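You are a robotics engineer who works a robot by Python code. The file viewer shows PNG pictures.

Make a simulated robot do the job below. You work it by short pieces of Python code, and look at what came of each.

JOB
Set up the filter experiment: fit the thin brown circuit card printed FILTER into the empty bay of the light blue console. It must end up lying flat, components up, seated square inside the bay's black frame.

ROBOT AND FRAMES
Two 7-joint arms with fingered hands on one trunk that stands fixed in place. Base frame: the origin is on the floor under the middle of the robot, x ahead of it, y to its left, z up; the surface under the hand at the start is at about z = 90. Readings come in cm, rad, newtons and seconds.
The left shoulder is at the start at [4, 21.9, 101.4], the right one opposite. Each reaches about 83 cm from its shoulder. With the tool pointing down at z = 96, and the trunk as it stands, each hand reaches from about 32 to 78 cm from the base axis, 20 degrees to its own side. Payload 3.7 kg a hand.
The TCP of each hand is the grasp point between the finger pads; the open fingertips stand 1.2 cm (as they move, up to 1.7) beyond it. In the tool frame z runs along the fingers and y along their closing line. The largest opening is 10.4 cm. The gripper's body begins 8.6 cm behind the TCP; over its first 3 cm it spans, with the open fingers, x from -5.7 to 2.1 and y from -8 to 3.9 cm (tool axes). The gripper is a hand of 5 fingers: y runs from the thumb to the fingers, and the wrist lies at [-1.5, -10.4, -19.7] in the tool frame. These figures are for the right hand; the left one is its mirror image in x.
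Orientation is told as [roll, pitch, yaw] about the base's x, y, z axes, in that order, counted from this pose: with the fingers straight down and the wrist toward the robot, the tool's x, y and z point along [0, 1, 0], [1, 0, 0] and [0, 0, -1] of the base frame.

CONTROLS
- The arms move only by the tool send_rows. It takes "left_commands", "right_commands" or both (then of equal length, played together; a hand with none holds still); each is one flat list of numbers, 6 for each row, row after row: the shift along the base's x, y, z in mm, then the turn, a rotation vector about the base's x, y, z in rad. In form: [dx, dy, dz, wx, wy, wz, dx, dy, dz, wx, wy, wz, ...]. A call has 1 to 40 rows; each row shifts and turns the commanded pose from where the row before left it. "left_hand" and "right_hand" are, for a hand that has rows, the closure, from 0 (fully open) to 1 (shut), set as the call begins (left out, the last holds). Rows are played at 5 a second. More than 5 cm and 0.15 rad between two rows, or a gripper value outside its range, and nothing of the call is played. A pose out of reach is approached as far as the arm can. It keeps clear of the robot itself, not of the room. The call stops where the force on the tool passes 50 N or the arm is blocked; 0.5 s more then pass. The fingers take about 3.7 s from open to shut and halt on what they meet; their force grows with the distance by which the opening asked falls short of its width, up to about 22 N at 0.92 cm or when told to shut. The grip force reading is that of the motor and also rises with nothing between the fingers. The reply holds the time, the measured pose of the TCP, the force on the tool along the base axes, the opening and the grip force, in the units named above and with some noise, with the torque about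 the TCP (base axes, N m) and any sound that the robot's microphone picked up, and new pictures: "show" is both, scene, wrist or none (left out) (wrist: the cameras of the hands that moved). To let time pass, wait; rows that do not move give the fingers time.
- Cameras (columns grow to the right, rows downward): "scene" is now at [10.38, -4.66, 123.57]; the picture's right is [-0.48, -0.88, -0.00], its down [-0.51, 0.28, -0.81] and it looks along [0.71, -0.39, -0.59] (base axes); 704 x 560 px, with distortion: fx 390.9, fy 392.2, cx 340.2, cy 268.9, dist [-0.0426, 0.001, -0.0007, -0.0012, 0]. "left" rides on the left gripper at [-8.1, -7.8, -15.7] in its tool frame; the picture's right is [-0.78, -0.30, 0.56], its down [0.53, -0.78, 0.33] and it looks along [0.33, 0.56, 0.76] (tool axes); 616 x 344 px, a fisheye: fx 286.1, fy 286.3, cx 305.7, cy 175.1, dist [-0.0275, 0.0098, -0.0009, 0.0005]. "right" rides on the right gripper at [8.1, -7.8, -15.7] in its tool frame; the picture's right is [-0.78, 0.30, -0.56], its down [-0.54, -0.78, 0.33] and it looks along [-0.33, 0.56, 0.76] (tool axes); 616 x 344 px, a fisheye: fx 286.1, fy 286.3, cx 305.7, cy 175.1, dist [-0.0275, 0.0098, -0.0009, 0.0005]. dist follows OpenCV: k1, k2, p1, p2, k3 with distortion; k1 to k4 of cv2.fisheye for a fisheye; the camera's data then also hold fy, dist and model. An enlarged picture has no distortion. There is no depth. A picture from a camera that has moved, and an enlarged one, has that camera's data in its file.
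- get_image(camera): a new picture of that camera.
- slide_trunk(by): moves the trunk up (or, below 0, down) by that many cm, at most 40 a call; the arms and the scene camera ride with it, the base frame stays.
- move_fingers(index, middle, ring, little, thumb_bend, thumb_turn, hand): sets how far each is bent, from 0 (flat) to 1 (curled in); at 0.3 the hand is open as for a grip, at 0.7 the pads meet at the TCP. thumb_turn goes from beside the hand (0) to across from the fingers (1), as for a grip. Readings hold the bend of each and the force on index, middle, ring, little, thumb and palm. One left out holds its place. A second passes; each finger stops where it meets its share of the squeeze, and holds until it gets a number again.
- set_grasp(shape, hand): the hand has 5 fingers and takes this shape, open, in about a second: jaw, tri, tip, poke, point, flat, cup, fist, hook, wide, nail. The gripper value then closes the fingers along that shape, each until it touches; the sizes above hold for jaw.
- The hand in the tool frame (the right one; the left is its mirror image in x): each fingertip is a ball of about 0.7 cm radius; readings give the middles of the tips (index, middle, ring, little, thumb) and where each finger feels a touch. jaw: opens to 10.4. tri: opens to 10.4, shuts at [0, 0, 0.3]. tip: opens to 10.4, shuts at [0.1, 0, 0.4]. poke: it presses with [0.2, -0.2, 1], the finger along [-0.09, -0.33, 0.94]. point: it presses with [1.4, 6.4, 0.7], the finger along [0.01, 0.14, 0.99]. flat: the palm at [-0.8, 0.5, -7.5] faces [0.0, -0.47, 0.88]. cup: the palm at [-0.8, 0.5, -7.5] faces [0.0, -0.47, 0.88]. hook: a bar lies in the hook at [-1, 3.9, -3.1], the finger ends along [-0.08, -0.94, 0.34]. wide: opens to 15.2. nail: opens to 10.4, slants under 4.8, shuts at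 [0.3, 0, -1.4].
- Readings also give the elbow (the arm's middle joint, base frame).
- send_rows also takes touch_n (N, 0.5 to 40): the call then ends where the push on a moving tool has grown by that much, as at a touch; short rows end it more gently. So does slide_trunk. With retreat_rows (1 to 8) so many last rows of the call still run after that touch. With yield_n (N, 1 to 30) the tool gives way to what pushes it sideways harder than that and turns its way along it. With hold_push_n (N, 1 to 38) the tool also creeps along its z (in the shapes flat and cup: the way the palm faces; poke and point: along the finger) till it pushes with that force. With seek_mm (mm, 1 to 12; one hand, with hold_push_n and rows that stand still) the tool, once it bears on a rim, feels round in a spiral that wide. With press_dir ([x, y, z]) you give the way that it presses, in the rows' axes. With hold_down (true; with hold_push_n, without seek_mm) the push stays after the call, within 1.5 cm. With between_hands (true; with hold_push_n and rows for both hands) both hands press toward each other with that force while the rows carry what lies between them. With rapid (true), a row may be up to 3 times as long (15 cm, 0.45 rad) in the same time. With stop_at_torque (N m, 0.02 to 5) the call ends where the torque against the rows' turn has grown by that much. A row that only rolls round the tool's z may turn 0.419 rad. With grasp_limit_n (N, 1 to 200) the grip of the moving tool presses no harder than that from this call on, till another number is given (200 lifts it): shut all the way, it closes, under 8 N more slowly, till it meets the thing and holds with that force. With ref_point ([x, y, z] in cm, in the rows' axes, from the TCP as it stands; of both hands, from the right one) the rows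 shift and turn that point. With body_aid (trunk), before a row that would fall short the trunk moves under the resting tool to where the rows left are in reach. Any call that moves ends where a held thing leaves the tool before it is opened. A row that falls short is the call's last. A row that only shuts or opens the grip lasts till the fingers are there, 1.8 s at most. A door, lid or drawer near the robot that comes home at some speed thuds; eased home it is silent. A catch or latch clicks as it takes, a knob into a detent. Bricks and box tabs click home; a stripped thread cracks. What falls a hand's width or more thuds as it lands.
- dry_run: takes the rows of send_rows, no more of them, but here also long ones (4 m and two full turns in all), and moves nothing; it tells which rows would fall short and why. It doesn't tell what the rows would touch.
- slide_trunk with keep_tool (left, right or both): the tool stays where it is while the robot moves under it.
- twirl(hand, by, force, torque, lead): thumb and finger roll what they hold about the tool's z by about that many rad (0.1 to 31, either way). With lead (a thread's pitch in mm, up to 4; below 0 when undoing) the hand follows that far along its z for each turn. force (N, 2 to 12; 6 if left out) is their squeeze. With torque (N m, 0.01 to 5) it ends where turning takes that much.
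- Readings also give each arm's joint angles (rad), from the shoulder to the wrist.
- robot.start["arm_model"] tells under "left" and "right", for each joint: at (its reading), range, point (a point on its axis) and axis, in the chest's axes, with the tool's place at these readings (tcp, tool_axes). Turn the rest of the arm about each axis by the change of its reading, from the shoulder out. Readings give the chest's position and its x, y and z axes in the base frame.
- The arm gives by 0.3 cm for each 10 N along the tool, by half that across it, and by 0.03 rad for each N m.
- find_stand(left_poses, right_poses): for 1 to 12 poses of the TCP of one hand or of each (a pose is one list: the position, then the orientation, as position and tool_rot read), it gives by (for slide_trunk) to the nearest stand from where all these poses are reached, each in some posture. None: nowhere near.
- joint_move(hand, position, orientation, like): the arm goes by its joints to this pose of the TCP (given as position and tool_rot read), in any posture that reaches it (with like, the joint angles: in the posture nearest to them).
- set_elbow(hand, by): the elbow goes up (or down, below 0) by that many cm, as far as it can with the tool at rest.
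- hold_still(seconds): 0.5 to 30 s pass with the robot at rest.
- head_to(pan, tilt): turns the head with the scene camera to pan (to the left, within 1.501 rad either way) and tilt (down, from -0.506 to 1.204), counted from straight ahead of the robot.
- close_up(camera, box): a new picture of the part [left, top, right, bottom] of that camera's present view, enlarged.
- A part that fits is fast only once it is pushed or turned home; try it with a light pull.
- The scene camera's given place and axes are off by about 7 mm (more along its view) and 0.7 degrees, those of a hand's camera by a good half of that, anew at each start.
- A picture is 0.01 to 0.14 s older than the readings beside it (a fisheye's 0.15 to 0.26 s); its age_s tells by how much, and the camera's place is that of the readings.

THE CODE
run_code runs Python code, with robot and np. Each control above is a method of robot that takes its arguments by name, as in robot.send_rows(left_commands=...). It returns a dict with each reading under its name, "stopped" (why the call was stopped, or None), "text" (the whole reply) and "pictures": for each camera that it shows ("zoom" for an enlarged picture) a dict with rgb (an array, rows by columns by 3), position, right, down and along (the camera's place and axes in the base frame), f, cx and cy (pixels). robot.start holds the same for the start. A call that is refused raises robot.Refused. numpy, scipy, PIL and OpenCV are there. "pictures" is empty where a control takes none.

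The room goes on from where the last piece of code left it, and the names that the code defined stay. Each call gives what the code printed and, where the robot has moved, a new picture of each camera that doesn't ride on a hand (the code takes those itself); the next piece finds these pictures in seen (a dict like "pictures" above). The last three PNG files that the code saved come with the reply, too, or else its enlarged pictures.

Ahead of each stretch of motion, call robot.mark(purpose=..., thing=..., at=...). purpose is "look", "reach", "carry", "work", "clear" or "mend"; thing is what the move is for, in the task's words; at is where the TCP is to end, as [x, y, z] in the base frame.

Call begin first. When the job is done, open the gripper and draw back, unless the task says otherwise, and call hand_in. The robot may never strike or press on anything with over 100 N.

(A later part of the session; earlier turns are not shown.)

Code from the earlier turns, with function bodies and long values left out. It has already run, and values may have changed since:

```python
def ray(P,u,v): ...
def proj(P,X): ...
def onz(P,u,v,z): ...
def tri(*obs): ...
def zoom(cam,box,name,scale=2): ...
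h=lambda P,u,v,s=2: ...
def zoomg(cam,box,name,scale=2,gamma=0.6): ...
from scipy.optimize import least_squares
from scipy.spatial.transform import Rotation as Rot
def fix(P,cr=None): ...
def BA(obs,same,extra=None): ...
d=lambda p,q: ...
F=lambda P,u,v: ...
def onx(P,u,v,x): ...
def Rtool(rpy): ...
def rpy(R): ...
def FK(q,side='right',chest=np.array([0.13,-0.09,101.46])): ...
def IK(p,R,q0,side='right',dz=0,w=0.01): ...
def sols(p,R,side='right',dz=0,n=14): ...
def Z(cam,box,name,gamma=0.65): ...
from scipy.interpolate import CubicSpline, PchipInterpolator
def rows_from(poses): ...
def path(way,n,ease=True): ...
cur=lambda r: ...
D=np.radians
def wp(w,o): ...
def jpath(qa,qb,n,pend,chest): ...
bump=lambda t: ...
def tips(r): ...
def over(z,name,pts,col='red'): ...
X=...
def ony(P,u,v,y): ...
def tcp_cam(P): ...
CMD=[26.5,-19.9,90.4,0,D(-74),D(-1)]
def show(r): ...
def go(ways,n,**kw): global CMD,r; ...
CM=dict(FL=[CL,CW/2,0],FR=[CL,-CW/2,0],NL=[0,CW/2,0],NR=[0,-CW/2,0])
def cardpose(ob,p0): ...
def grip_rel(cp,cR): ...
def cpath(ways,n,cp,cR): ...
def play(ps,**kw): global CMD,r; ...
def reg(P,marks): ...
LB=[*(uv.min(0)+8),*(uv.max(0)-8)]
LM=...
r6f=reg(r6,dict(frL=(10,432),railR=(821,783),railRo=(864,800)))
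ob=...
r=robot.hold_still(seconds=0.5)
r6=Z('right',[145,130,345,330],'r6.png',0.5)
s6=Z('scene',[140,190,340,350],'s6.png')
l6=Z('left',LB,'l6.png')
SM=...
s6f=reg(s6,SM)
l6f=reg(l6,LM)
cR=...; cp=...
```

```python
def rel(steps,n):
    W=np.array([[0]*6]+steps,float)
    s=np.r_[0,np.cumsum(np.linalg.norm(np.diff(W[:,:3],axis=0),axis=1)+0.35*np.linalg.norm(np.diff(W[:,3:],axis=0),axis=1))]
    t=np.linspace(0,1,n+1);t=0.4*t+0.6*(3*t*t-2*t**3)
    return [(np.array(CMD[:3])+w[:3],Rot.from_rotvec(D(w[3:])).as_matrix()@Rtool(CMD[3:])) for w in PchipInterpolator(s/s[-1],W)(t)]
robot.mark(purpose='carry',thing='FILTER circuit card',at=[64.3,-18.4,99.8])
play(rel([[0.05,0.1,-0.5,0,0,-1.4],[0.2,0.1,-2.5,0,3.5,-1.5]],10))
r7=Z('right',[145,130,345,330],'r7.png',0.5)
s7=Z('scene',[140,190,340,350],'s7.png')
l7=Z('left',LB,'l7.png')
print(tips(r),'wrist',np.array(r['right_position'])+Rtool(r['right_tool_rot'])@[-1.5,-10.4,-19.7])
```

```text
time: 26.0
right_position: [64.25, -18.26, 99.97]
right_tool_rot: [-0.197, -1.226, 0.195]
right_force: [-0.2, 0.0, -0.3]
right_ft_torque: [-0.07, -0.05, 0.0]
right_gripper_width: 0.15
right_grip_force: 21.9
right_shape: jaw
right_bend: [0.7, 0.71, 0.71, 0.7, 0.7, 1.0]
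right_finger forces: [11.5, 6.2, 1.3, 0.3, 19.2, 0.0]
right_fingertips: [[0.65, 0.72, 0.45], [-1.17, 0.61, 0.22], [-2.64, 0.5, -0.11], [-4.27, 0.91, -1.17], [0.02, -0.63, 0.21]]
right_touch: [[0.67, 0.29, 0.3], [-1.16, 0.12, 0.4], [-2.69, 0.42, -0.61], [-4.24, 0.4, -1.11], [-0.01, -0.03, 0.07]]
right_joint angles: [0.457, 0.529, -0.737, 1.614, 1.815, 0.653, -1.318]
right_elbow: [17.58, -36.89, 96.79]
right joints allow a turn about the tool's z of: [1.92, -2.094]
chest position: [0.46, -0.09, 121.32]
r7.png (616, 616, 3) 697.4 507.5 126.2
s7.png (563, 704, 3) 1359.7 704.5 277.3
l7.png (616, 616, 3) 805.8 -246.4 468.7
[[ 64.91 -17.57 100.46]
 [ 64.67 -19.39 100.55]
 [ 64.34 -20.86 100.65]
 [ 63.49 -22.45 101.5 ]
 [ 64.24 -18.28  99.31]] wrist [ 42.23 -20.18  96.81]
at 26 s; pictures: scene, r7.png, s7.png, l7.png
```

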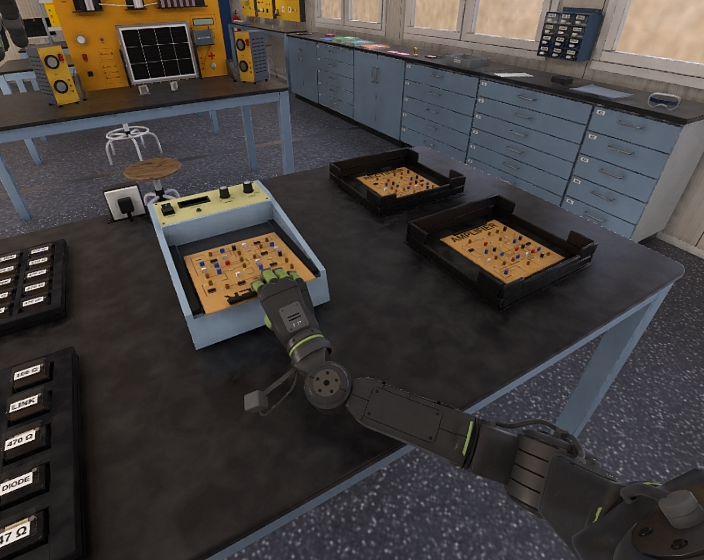

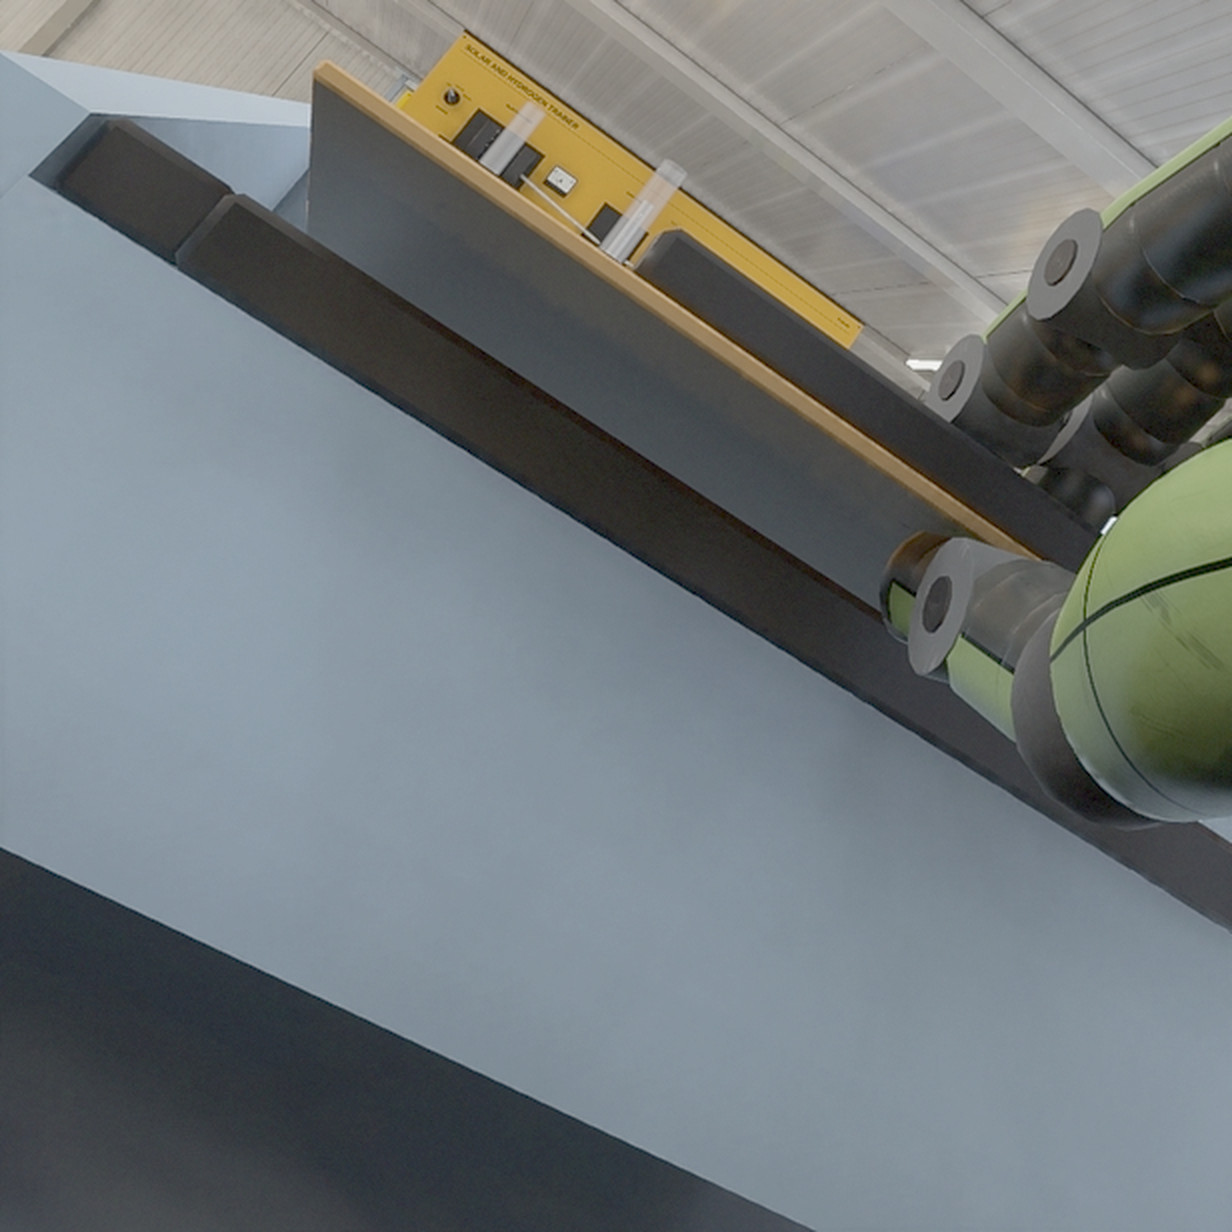

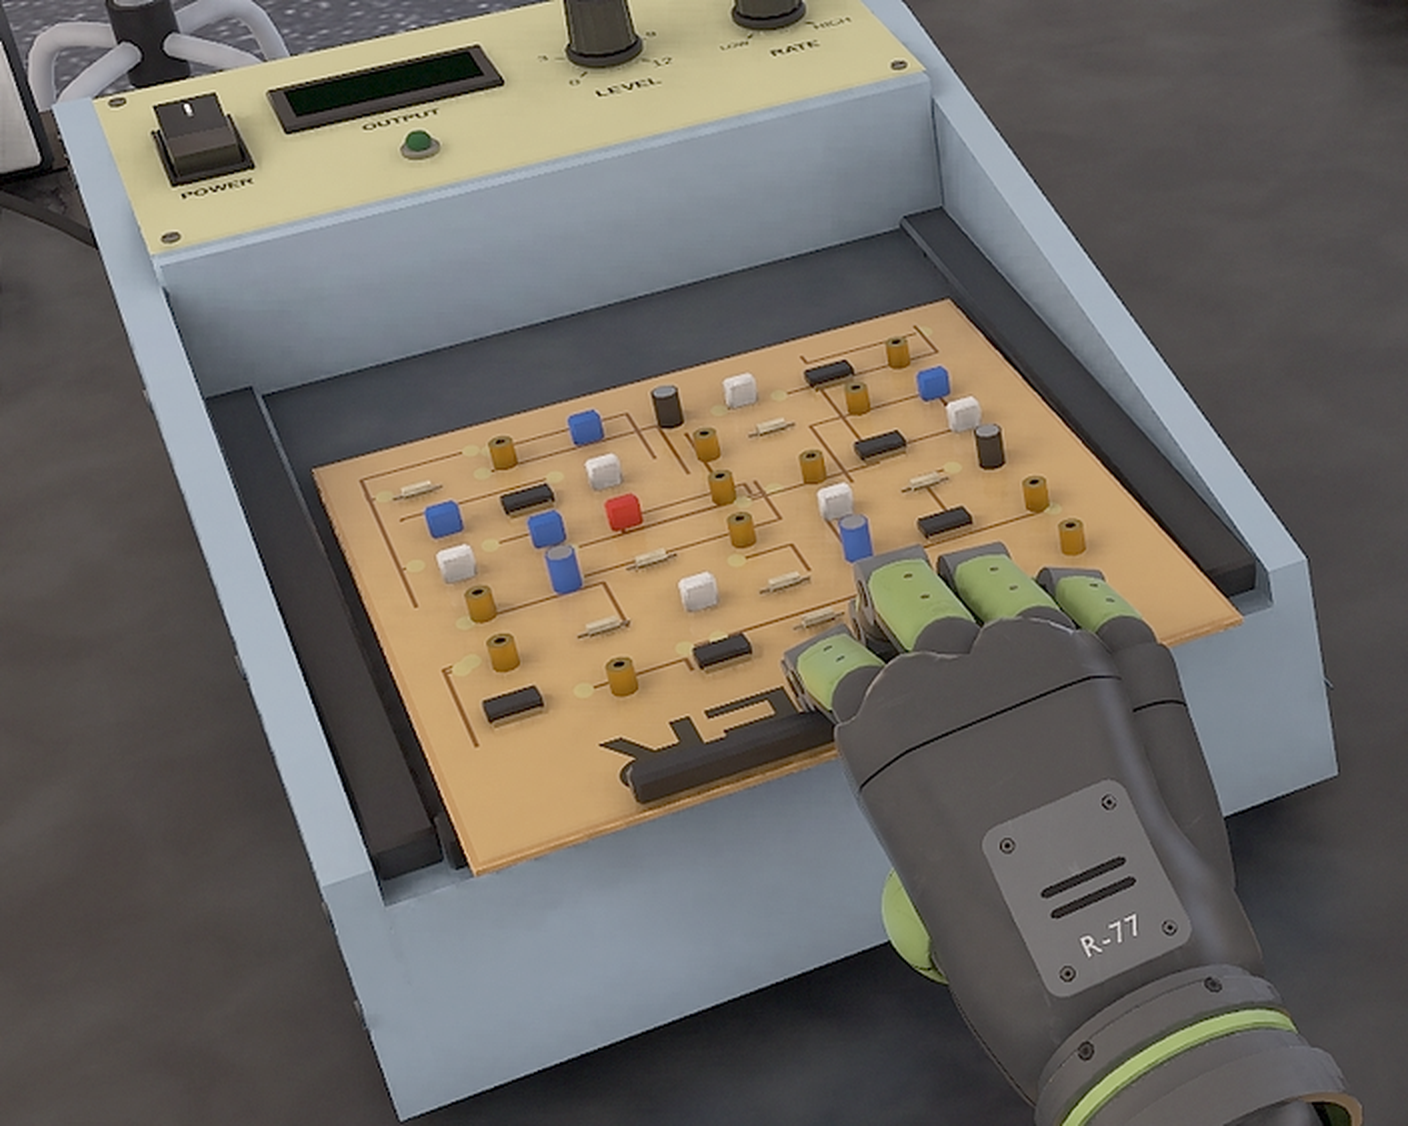

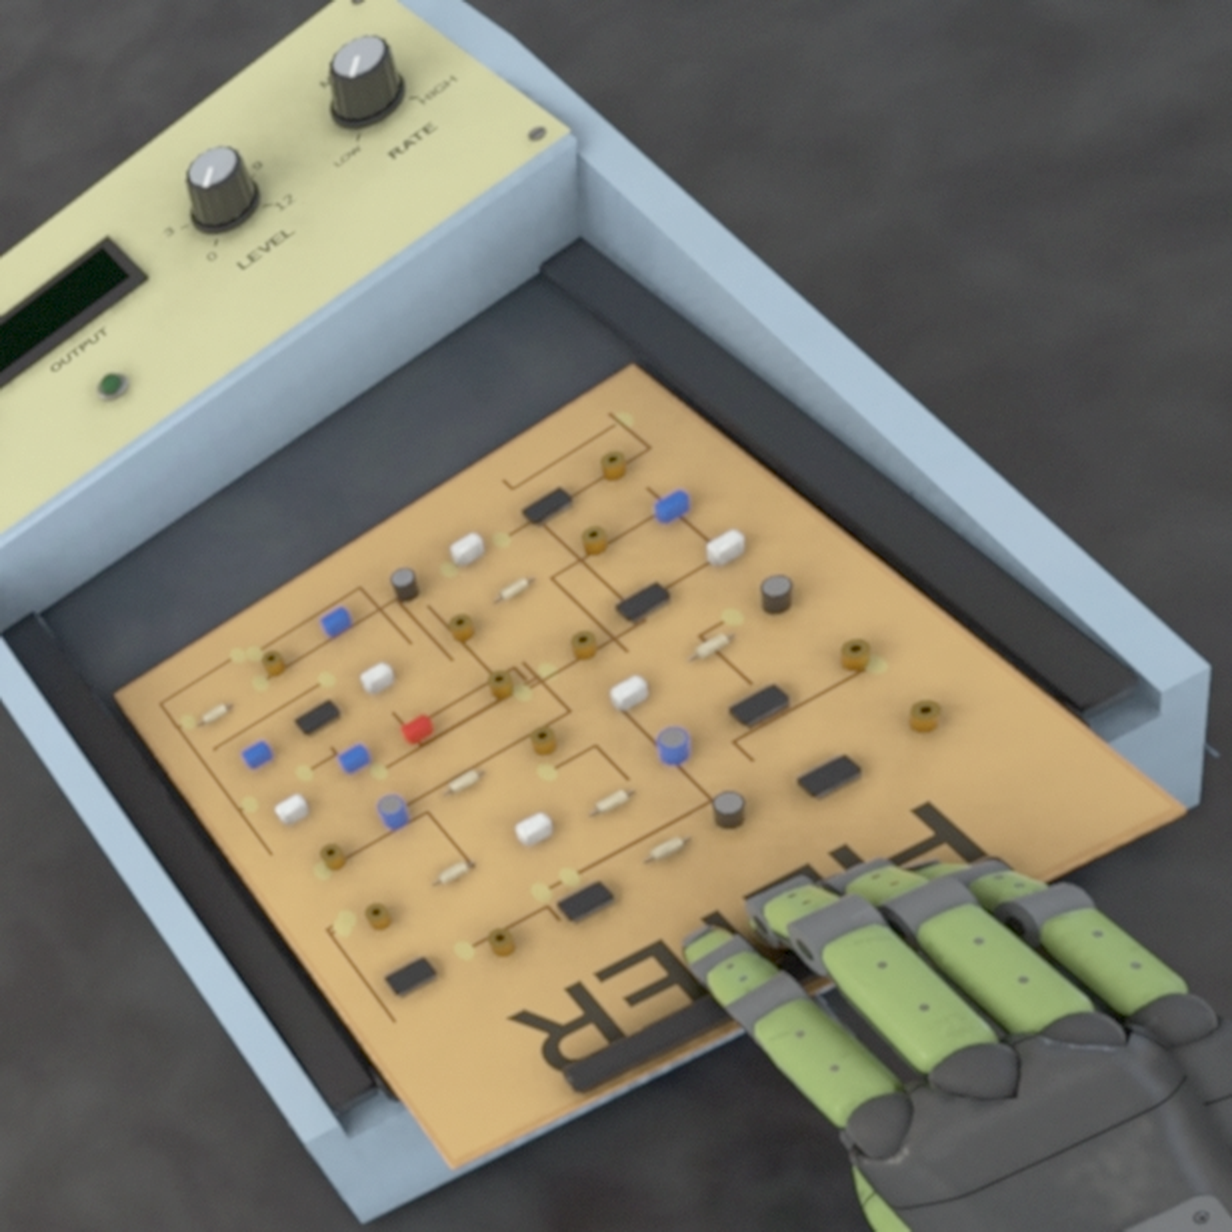

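```python
s7f=reg(s7,SM);l7f=reg(l7,LM)
cp,cR=cardpose([('FL',h(s7f,311,469)),('FR',h(s7f,948,297)),('NL',h(s7f,477,876)),('NR',h(s7f,1243,623))],[62.3,-18.3,100])
_=cardpose([('FL',h(l7f,113,694)),('FR',h(l7f,633,363)),('NL',h(l7f,453,1170)),('NR',h(l7f,1186,812))],[62.3,-18.3,100])
```

```text
reg [-0.01  0.01  0.06] px 0.9
reg [-0.1   0.01 -0.09] px 2.3
near-edge middle [ 62.74 -18.15  99.6 ] rpy deg [ 0.05  3.48 -0.37] rms 0.19791791013925233
FL [84.79 -8.29 98.27]
FR [ 84.66 -28.29  98.25]
NL [62.81 -8.15 99.6 ]
NR [ 62.68 -28.15  99.59]
near-edge middle [ 62.59 -18.03  99.8 ] rpy deg [ 0.08  3.72 -0.49] rms 0.025537214056478443
FL [84.65 -8.22 98.38]
FR [ 84.48 -28.22  98.36]
NL [62.68 -8.03 99.81]
NR [ 62.51 -28.03  99.79]
at 26 s; pictures: none, as the robot has not moved
```

```python
robot.mark(purpose='carry',thing='FILTER circuit card',at=[64.3,-18.5,99.2])
play(rel([[0.0,-0.22,-0.7,0,2.0,0.55]],4))
assert r['stopped'] is None
TIP=np.array([-0.27,2.30,0.60])   # between index and middle tips, at closure 0.68
def tippose(p,th,yaw=0.27):
    R=Rtool([0,D(th-90),D(yaw)]);return np.array(p)-R@TIP,R
def tippath(ways,n,Rend):
    R0_=Rtool(CMD[3:]);W=np.array([list(np.array(CMD[:3])+R0_@TIP)+[0]]+ways,float)
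    rv=Rot.from_matrix(Rend@R0_.T).as_rotvec()
    s=np.r_[0,np.cumsum(np.linalg.norm(np.diff(W[:,:3],axis=0),axis=1)+20*np.linalg.norm(rv)*np.diff(W[:,3]))]
    t=np.linspace(0,1,n+1);t=0.4*t+0.6*(3*t*t-2*t**3);out=[]
    for w in PchipInterpolator(s/s[-1],W)(t):
        R=Rot.from_rotvec(rv*w[3]).as_matrix()@R0_;out.append((w[:3]-R@TIP,R))
    return out
pe,Re=tippose([61.6,-18.33,99.5],48)
robot.mark(purpose='clear',thing='FILTER circuit card',at=[float(x) for x in CMD[:3]])
r=robot.send_rows(right_commands=[0]*6,right_hand=0.68);show(r)
assert r['right_gripper_width']>2.8
ps=tippath([[62.9,-18.35,101.0,0.5],[61.8,-18.33,100.3,0.85],[61.6,-18.33,99.5,1]],9,Re)
print(np.array([np.r_[p+R@TIP,p+R@[0,-2.4,0.6]] for p,R in ps]))
robot.mark(purpose='reach',thing='FILTER circuit card',at=[float(x) for x in pe])
play(ps)
r8=Z('right',[145,90,345,290],'r8.png',0.5)
s8=Z('scene',[140,190,340,350],'s8.png')
l8=Z('left',LB,'l8.png')
print(tips(r))
```

```text
time: 27.3
right_position: [64.23, -18.45, 99.33]
right_tool_rot: [-0.187, -1.19, 0.193]
right_force: [-0.6, 0.1, -0.1]
right_ft_torque: [-0.06, -0.18, 0.01]
right_gripper_width: 0.13
right_grip_force: 22.6
right_shape: jaw
right_bend: [0.7, 0.71, 0.71, 0.71, 0.7, 1.0]
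right_finger forces: [11.0, 8.1, 0.5, 1.1, 20.8, 0.0]
right_fingertips: [[0.65, 0.72, 0.45], [-1.1, 0.67, 0.27], [-2.64, 0.5, -0.11], [-4.24, 0.77, -1.29], [0.14, -0.59, 0.23]]
right_touch: [[0.66, 0.34, 0.37], [-0.9, 0.18, 0.63], [-2.69, 0.25, -0.41], [-4.15, 0.29, -1.19], [-0.01, -0.37, -0.21]]
right_joint angles: [0.463, 0.548, -0.75, 1.621, 1.876, 0.646, -1.347]
right_elbow: [17.58, -37.23, 97.04]
right joints allow a turn about the tool's z of: [1.92, -2.094]
chest position: [0.31, -0.15, 121.5]
time: 28.6
right_position: [64.25, -18.47, 99.29]
right_tool_rot: [-0.179, -1.187, 0.188]
right_force: [-0.2, 0.0, -0.7]
right_mean force: [-0.08, 0.03, -0.05]
right_ft_torque: [0.02, 0.0, -0.02]
right_gripper_width: 3.39
right_grip_force: 0.1
right_shape: jaw
right_bend: [0.57, 0.58, 0.57, 0.58, 0.58, 1.0]
right_finger forces: [0.1, 0.0, 0.0, 0.1, 0.0, 0.0]
right_fingertips: [[0.65, 2.41, 0.32], [-1.04, 2.41, 0.39], [-2.72, 2.4, 0.01], [-4.16, 2.6, -1.15], [-0.01, -2.52, 0.25]]
right_joint angles: [0.464, 0.55, -0.75, 1.621, 1.885, 0.644, -1.353]
right_elbow: [17.37, -37.44, 97.23]
right joints allow a turn about the tool's z of: [1.92, -2.094]
chest position: [0.32, -0.16, 121.5]
[[ 65.7  -18.7  101.02  63.97 -18.77  96.65]
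 [ 65.29 -18.63 101.02  63.44 -18.69  96.69]
 [ 64.69 -18.54 101.02  62.66 -18.56  96.77]
 [ 64.   -18.44 101.02  61.75 -18.43  96.88]
 [ 63.32 -18.37 101.01  60.81 -18.31  97.02]
 [ 62.7  -18.35 100.97  59.93 -18.24  97.17]
 [ 62.16 -18.33 100.71  59.12 -18.17  97.11]
 [ 61.82 -18.33 100.33  58.56 -18.13  96.93]
 [ 61.66 -18.33  99.89  58.26 -18.1   96.64]
 [ 61.6  -18.33  99.5   58.11 -18.08  96.36]]
time: 31.0
right_position: [59.22, -17.9, 98.58]
right_tool_rot: [-0.007, -0.738, 0.005]
right_force: [-0.5, 0.4, -0.4]
right_ft_torque: [-0.02, -0.02, -0.01]
right_gripper_width: 3.36
right_grip_force: 0.0
right_shape: jaw
right_bend: [0.57, 0.57, 0.57, 0.58, 0.58, 1.0]
right_finger forces: [0.0, 0.0, 0.1, 0.0, 0.0, 0.0]
right_fingertips: [[0.65, 2.41, 0.32], [-1.04, 2.41, 0.39], [-2.72, 2.4, 0.01], [-4.16, 2.6, -1.15], [-0.01, -2.52, 0.25]]
right_joint angles: [0.686, 0.754, -0.976, 1.962, 2.854, 1.021, -1.859]
right_elbow: [20.24, -42.54, 103.5]
right joints allow a turn about the tool's z of: [2.443, 0.0]
chest position: [0.32, -0.17, 121.51]
r8.png (616, 616, 3) 735.5 504.8 256.9
s8.png (563, 704, 3) 1359.7 704.5 277.3
l8.png (616, 616, 3) 805.8 -246.4 468.7
[[ 61.22 -17.24  99.96]
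 [ 61.27 -18.93  99.92]
 [ 61.   -20.61 100.2 ]
 [ 60.37 -22.05 101.2 ]
 [ 57.52 -17.92  96.7 ]]
at 31 s; pictures: scene, r8.png, s8.png, l8.png
```

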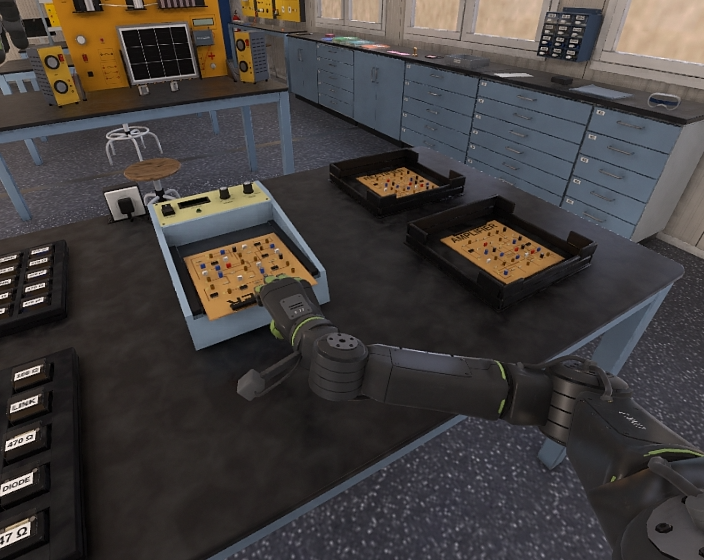

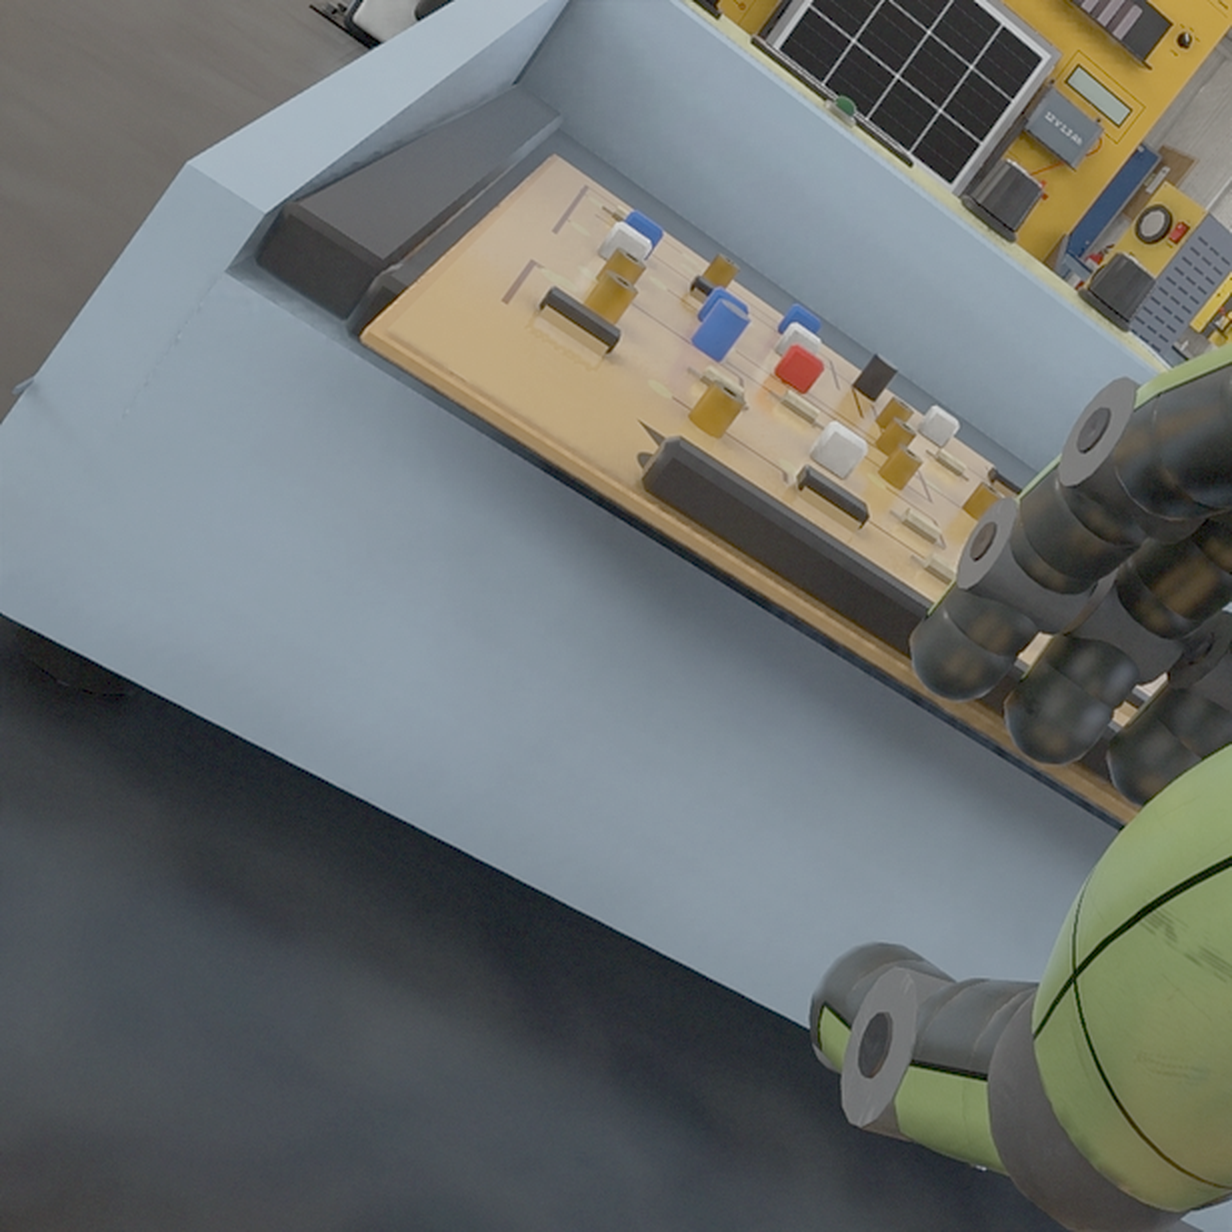

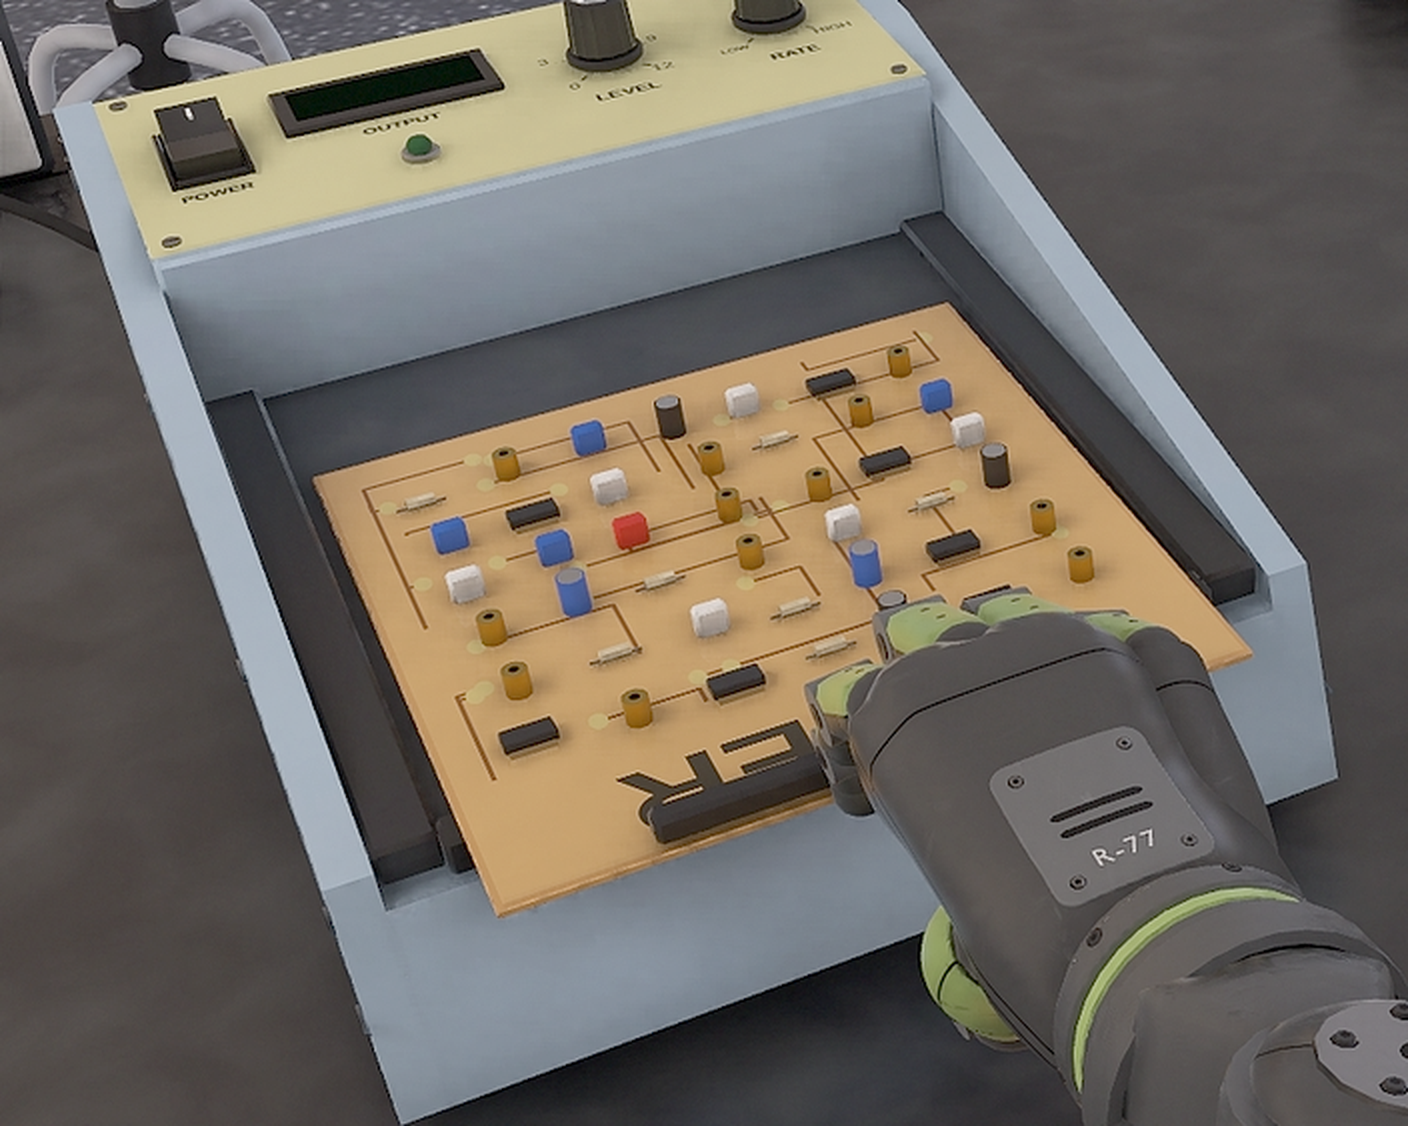

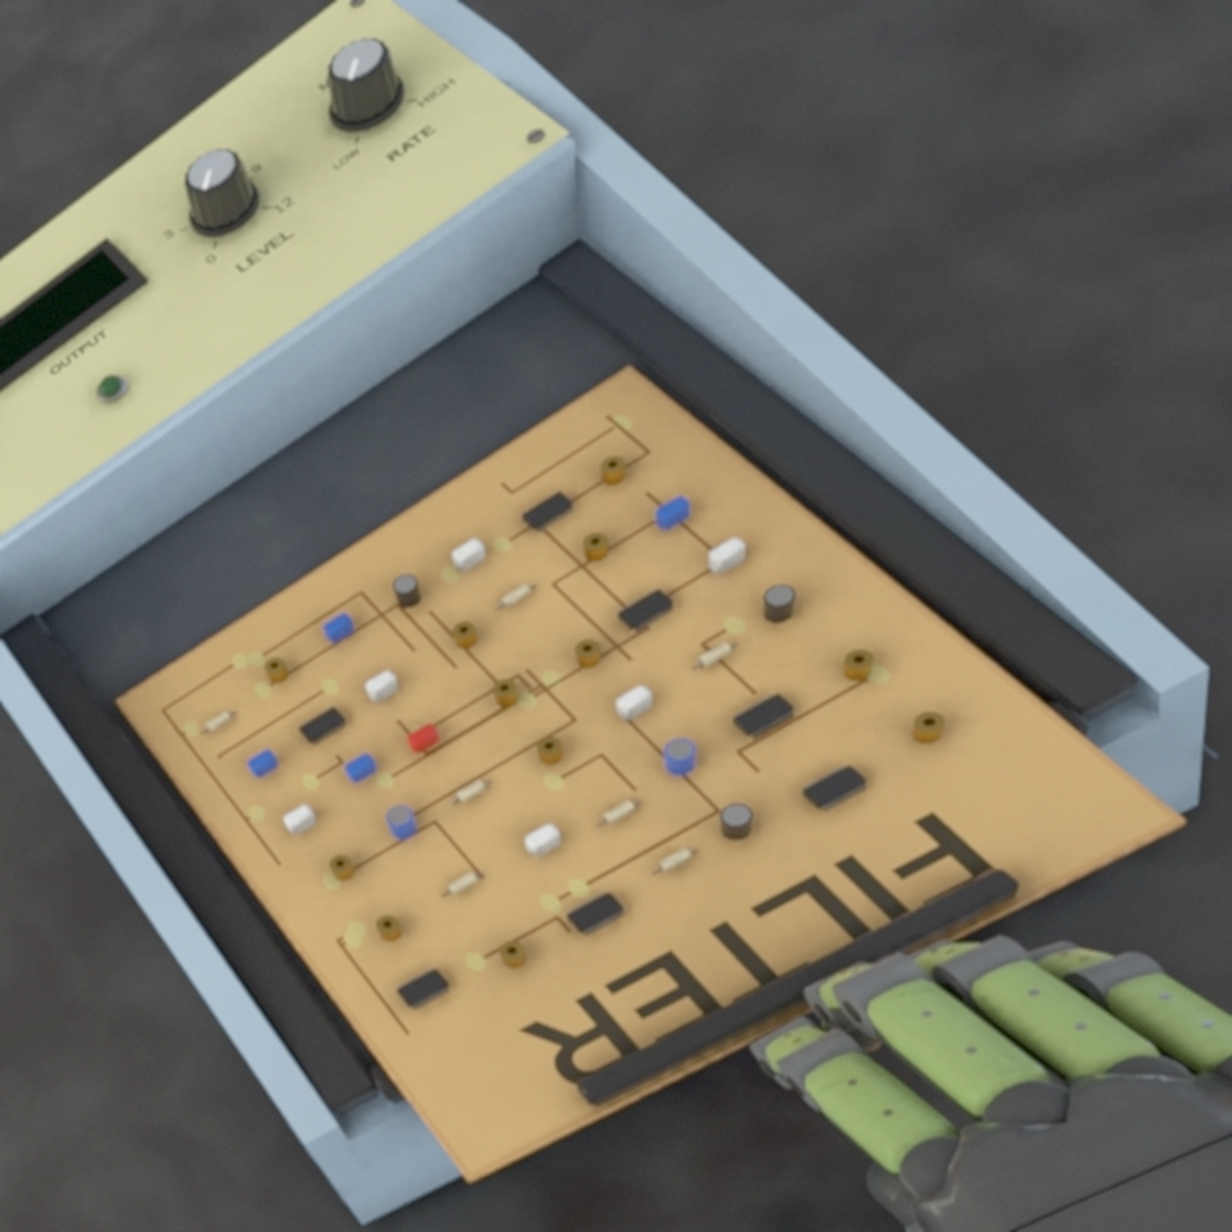

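```python
s8f=reg(s8,dict(BL=(401,1124),BR=(1338,776),TL=(323,891),TR=(1306,563),DL=(386,910),DR=(1271,606),railL=(252,391),railRo=(943,211),scrL=(171,242),scrR=(898,69)))
l8f=reg(l8,dict(BL=(363,1225),BR=(1198,803),TL=(304,1142),TR=(1208,666),TRi=(1159,690),railL=(37,615),railRo=(580,239),scrR=(536,136)))
cp,cR=cardpose([('FL',h(s8f,312,479)),('FR',h(s8f,948,302)),('NL',h(s8f,499,916)),('NR',h(s8f,1253,656)),('FL',h(l8f,115,699)),('FR',h(l8f,630,365)),('NL',h(l8f,468,1183)),('NR',h(l8f,1187,822))],[62.3,-18.3,99])
# full 6-dof registration of the hand camera on console and card
M8={'TL':(188,161),'TLi':(264,214),'DL':(226,271),'frL':(346,328),'railL':(560,116),'floorL':(558,128)}
pts3=[X[k] for k in M8]+[cp+cR@CM['NL'],cp+cR@CM['FL']];uv=(np.array(list(M8.values())+[(360,338),(555,154)])+.5)/2-.5
mk=lambda e:fix(fix(r8),{'right':e})
s=least_squares(lambda e:np.r_[(proj(mk(e),pts3)-uv).ravel()/1.5,e[:3]/0.2,e[3:]/0.008],np.zeros(6));r8f=mk(s.x);print(s.x[:3],np.degrees(s.x[3:]),np.abs(s.fun).max())
o,d_=ray(*h(r8f,964,648));print('index ball on its ray',o+d_*np.linalg.norm(tips(r)[0]-o)*1.008,tri(h(r8f,964,648),h(s8f,858,791)))
print('bar top',onx(*h(r8f,925,604),cp[0]+0.4),'card edge',onx(*h(r8f,900,678),cp[0]))
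print(tcp_cam(r8),CMD)
pe,Re=tippose([67.5,-18.33,99.2],45)
ps=tippath([[62.5,-18.33,99.2,0.2],[67.5,-18.33,99.2,1]],14,Re)
print(robot.dry_run(right_commands=rows_from(ps))['text'])
```

```text
reg [-0.02  0.01  0.07] px 0.8
reg [-0.03  0.06 -0.05] px 2.6
near-edge middle [ 62.48 -18.33  98.66] rpy deg [0.02 1.02 0.25] rms 0.33904261789787304
FL [84.45 -8.24 98.27]
FR [ 84.54 -28.24  98.27]
NL [62.44 -8.33 98.67]
NR [ 62.52 -28.33  98.66]
[-0.06 -0.06 -0.18] [ 0.    0.13 -0.14] 2.022930865512914
index ball on its ray [ 61.41 -17.22  99.94] (array([ 60.74, -16.91, 100.15]), [0.04, 0.04])
bar top [ 62.88 -16.87  99.74] card edge [ 62.48 -17.16  98.68]
(array([ 59.41, -17.88,  98.49]), array([-0.01, -0.74,  0.01])) [np.float64(59.48803963310071), np.float64(-18.069949454510095), np.float64(98.40688650066106), np.float64(-1.0842021724855044e-17), np.float64(-0.7330382858376184), np.float64(0.0047123889803847)]
every row is in reach
right fingertips at the last pose, as now bent (base frame): [[67.3, -17.3, 99.6], [67.3, -19.1, 99.6], [67.0, -20.7, 99.9], [66.3, -22.2, 100.9], [63.8, -18.0, 96.2]]
at 31 s; pictures: scene
```

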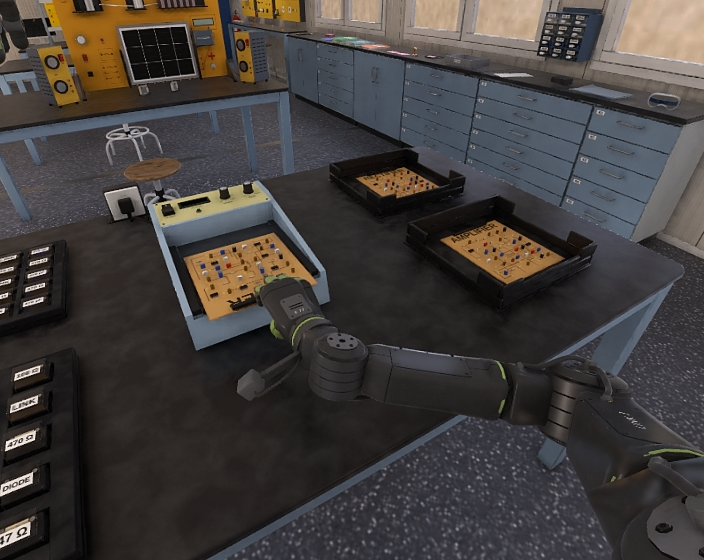

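```python
pe,Re=tippose([67.35,-18.52,98.95],45)
ps=tippath([[62.2,-18.5,98.98,0.15],[63.0,-18.52,98.95,0.3],[67.35,-18.52,98.95,1]],16,Re)
robot.mark(purpose='work',thing='FILTER circuit card',at=[float(x) for x in pe])
play(ps,touch_n=4.5)
print(r['stopped'])
r9=Z('right',[125,90,345,290],'r9.png',0.5)
s9=Z('scene',[140,190,340,350],'s9.png')
l9=Z('left',LB,'l9.png')
print(tips(r))
```

```text
time: 34.7
right_position: [65.04, -18.18, 97.91]
right_tool_rot: [-0.01, -0.785, 0.012]
right_force: [0.1, -1.2, 0.6]
right_ft_torque: [0.0, 0.01, -0.02]
right_gripper_width: 3.18
right_grip_force: 0.1
right_shape: jaw
right_bend: [0.57, 0.57, 0.57, 0.58, 0.58, 1.0]
right_finger forces: [0.0, 0.0, 0.0, 0.0, 0.0, 0.0]
right_fingertips: [[0.57, 2.3, 0.4], [-1.04, 2.41, 0.39], [-2.72, 2.4, 0.01], [-4.16, 2.6, -1.15], [-0.01, -2.52, 0.25]]
right_joint angles: [0.749, 0.66, -0.974, 1.717, 2.796, 0.86, -1.826]
right_elbow: [22.69, -40.18, 103.04]
right joints allow a turn about the tool's z of: [4.014, -4.887]
chest position: [0.33, -0.17, 121.51]
None
r9.png (616, 616, 3) 651.1 520.1 260.9
s9.png (563, 704, 3) 1359.7 704.5 277.3
l9.png (616, 616, 3) 805.8 -246.4 468.7
[[ 66.95 -17.59  99.25]
 [ 67.03 -19.2   99.34]
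 [ 66.76 -20.88  99.62]
 [ 66.09 -22.32 100.59]
 [ 63.43 -18.21  95.95]]
at 35 s; pictures: scene, r9.png, s9.png, l9.png
```

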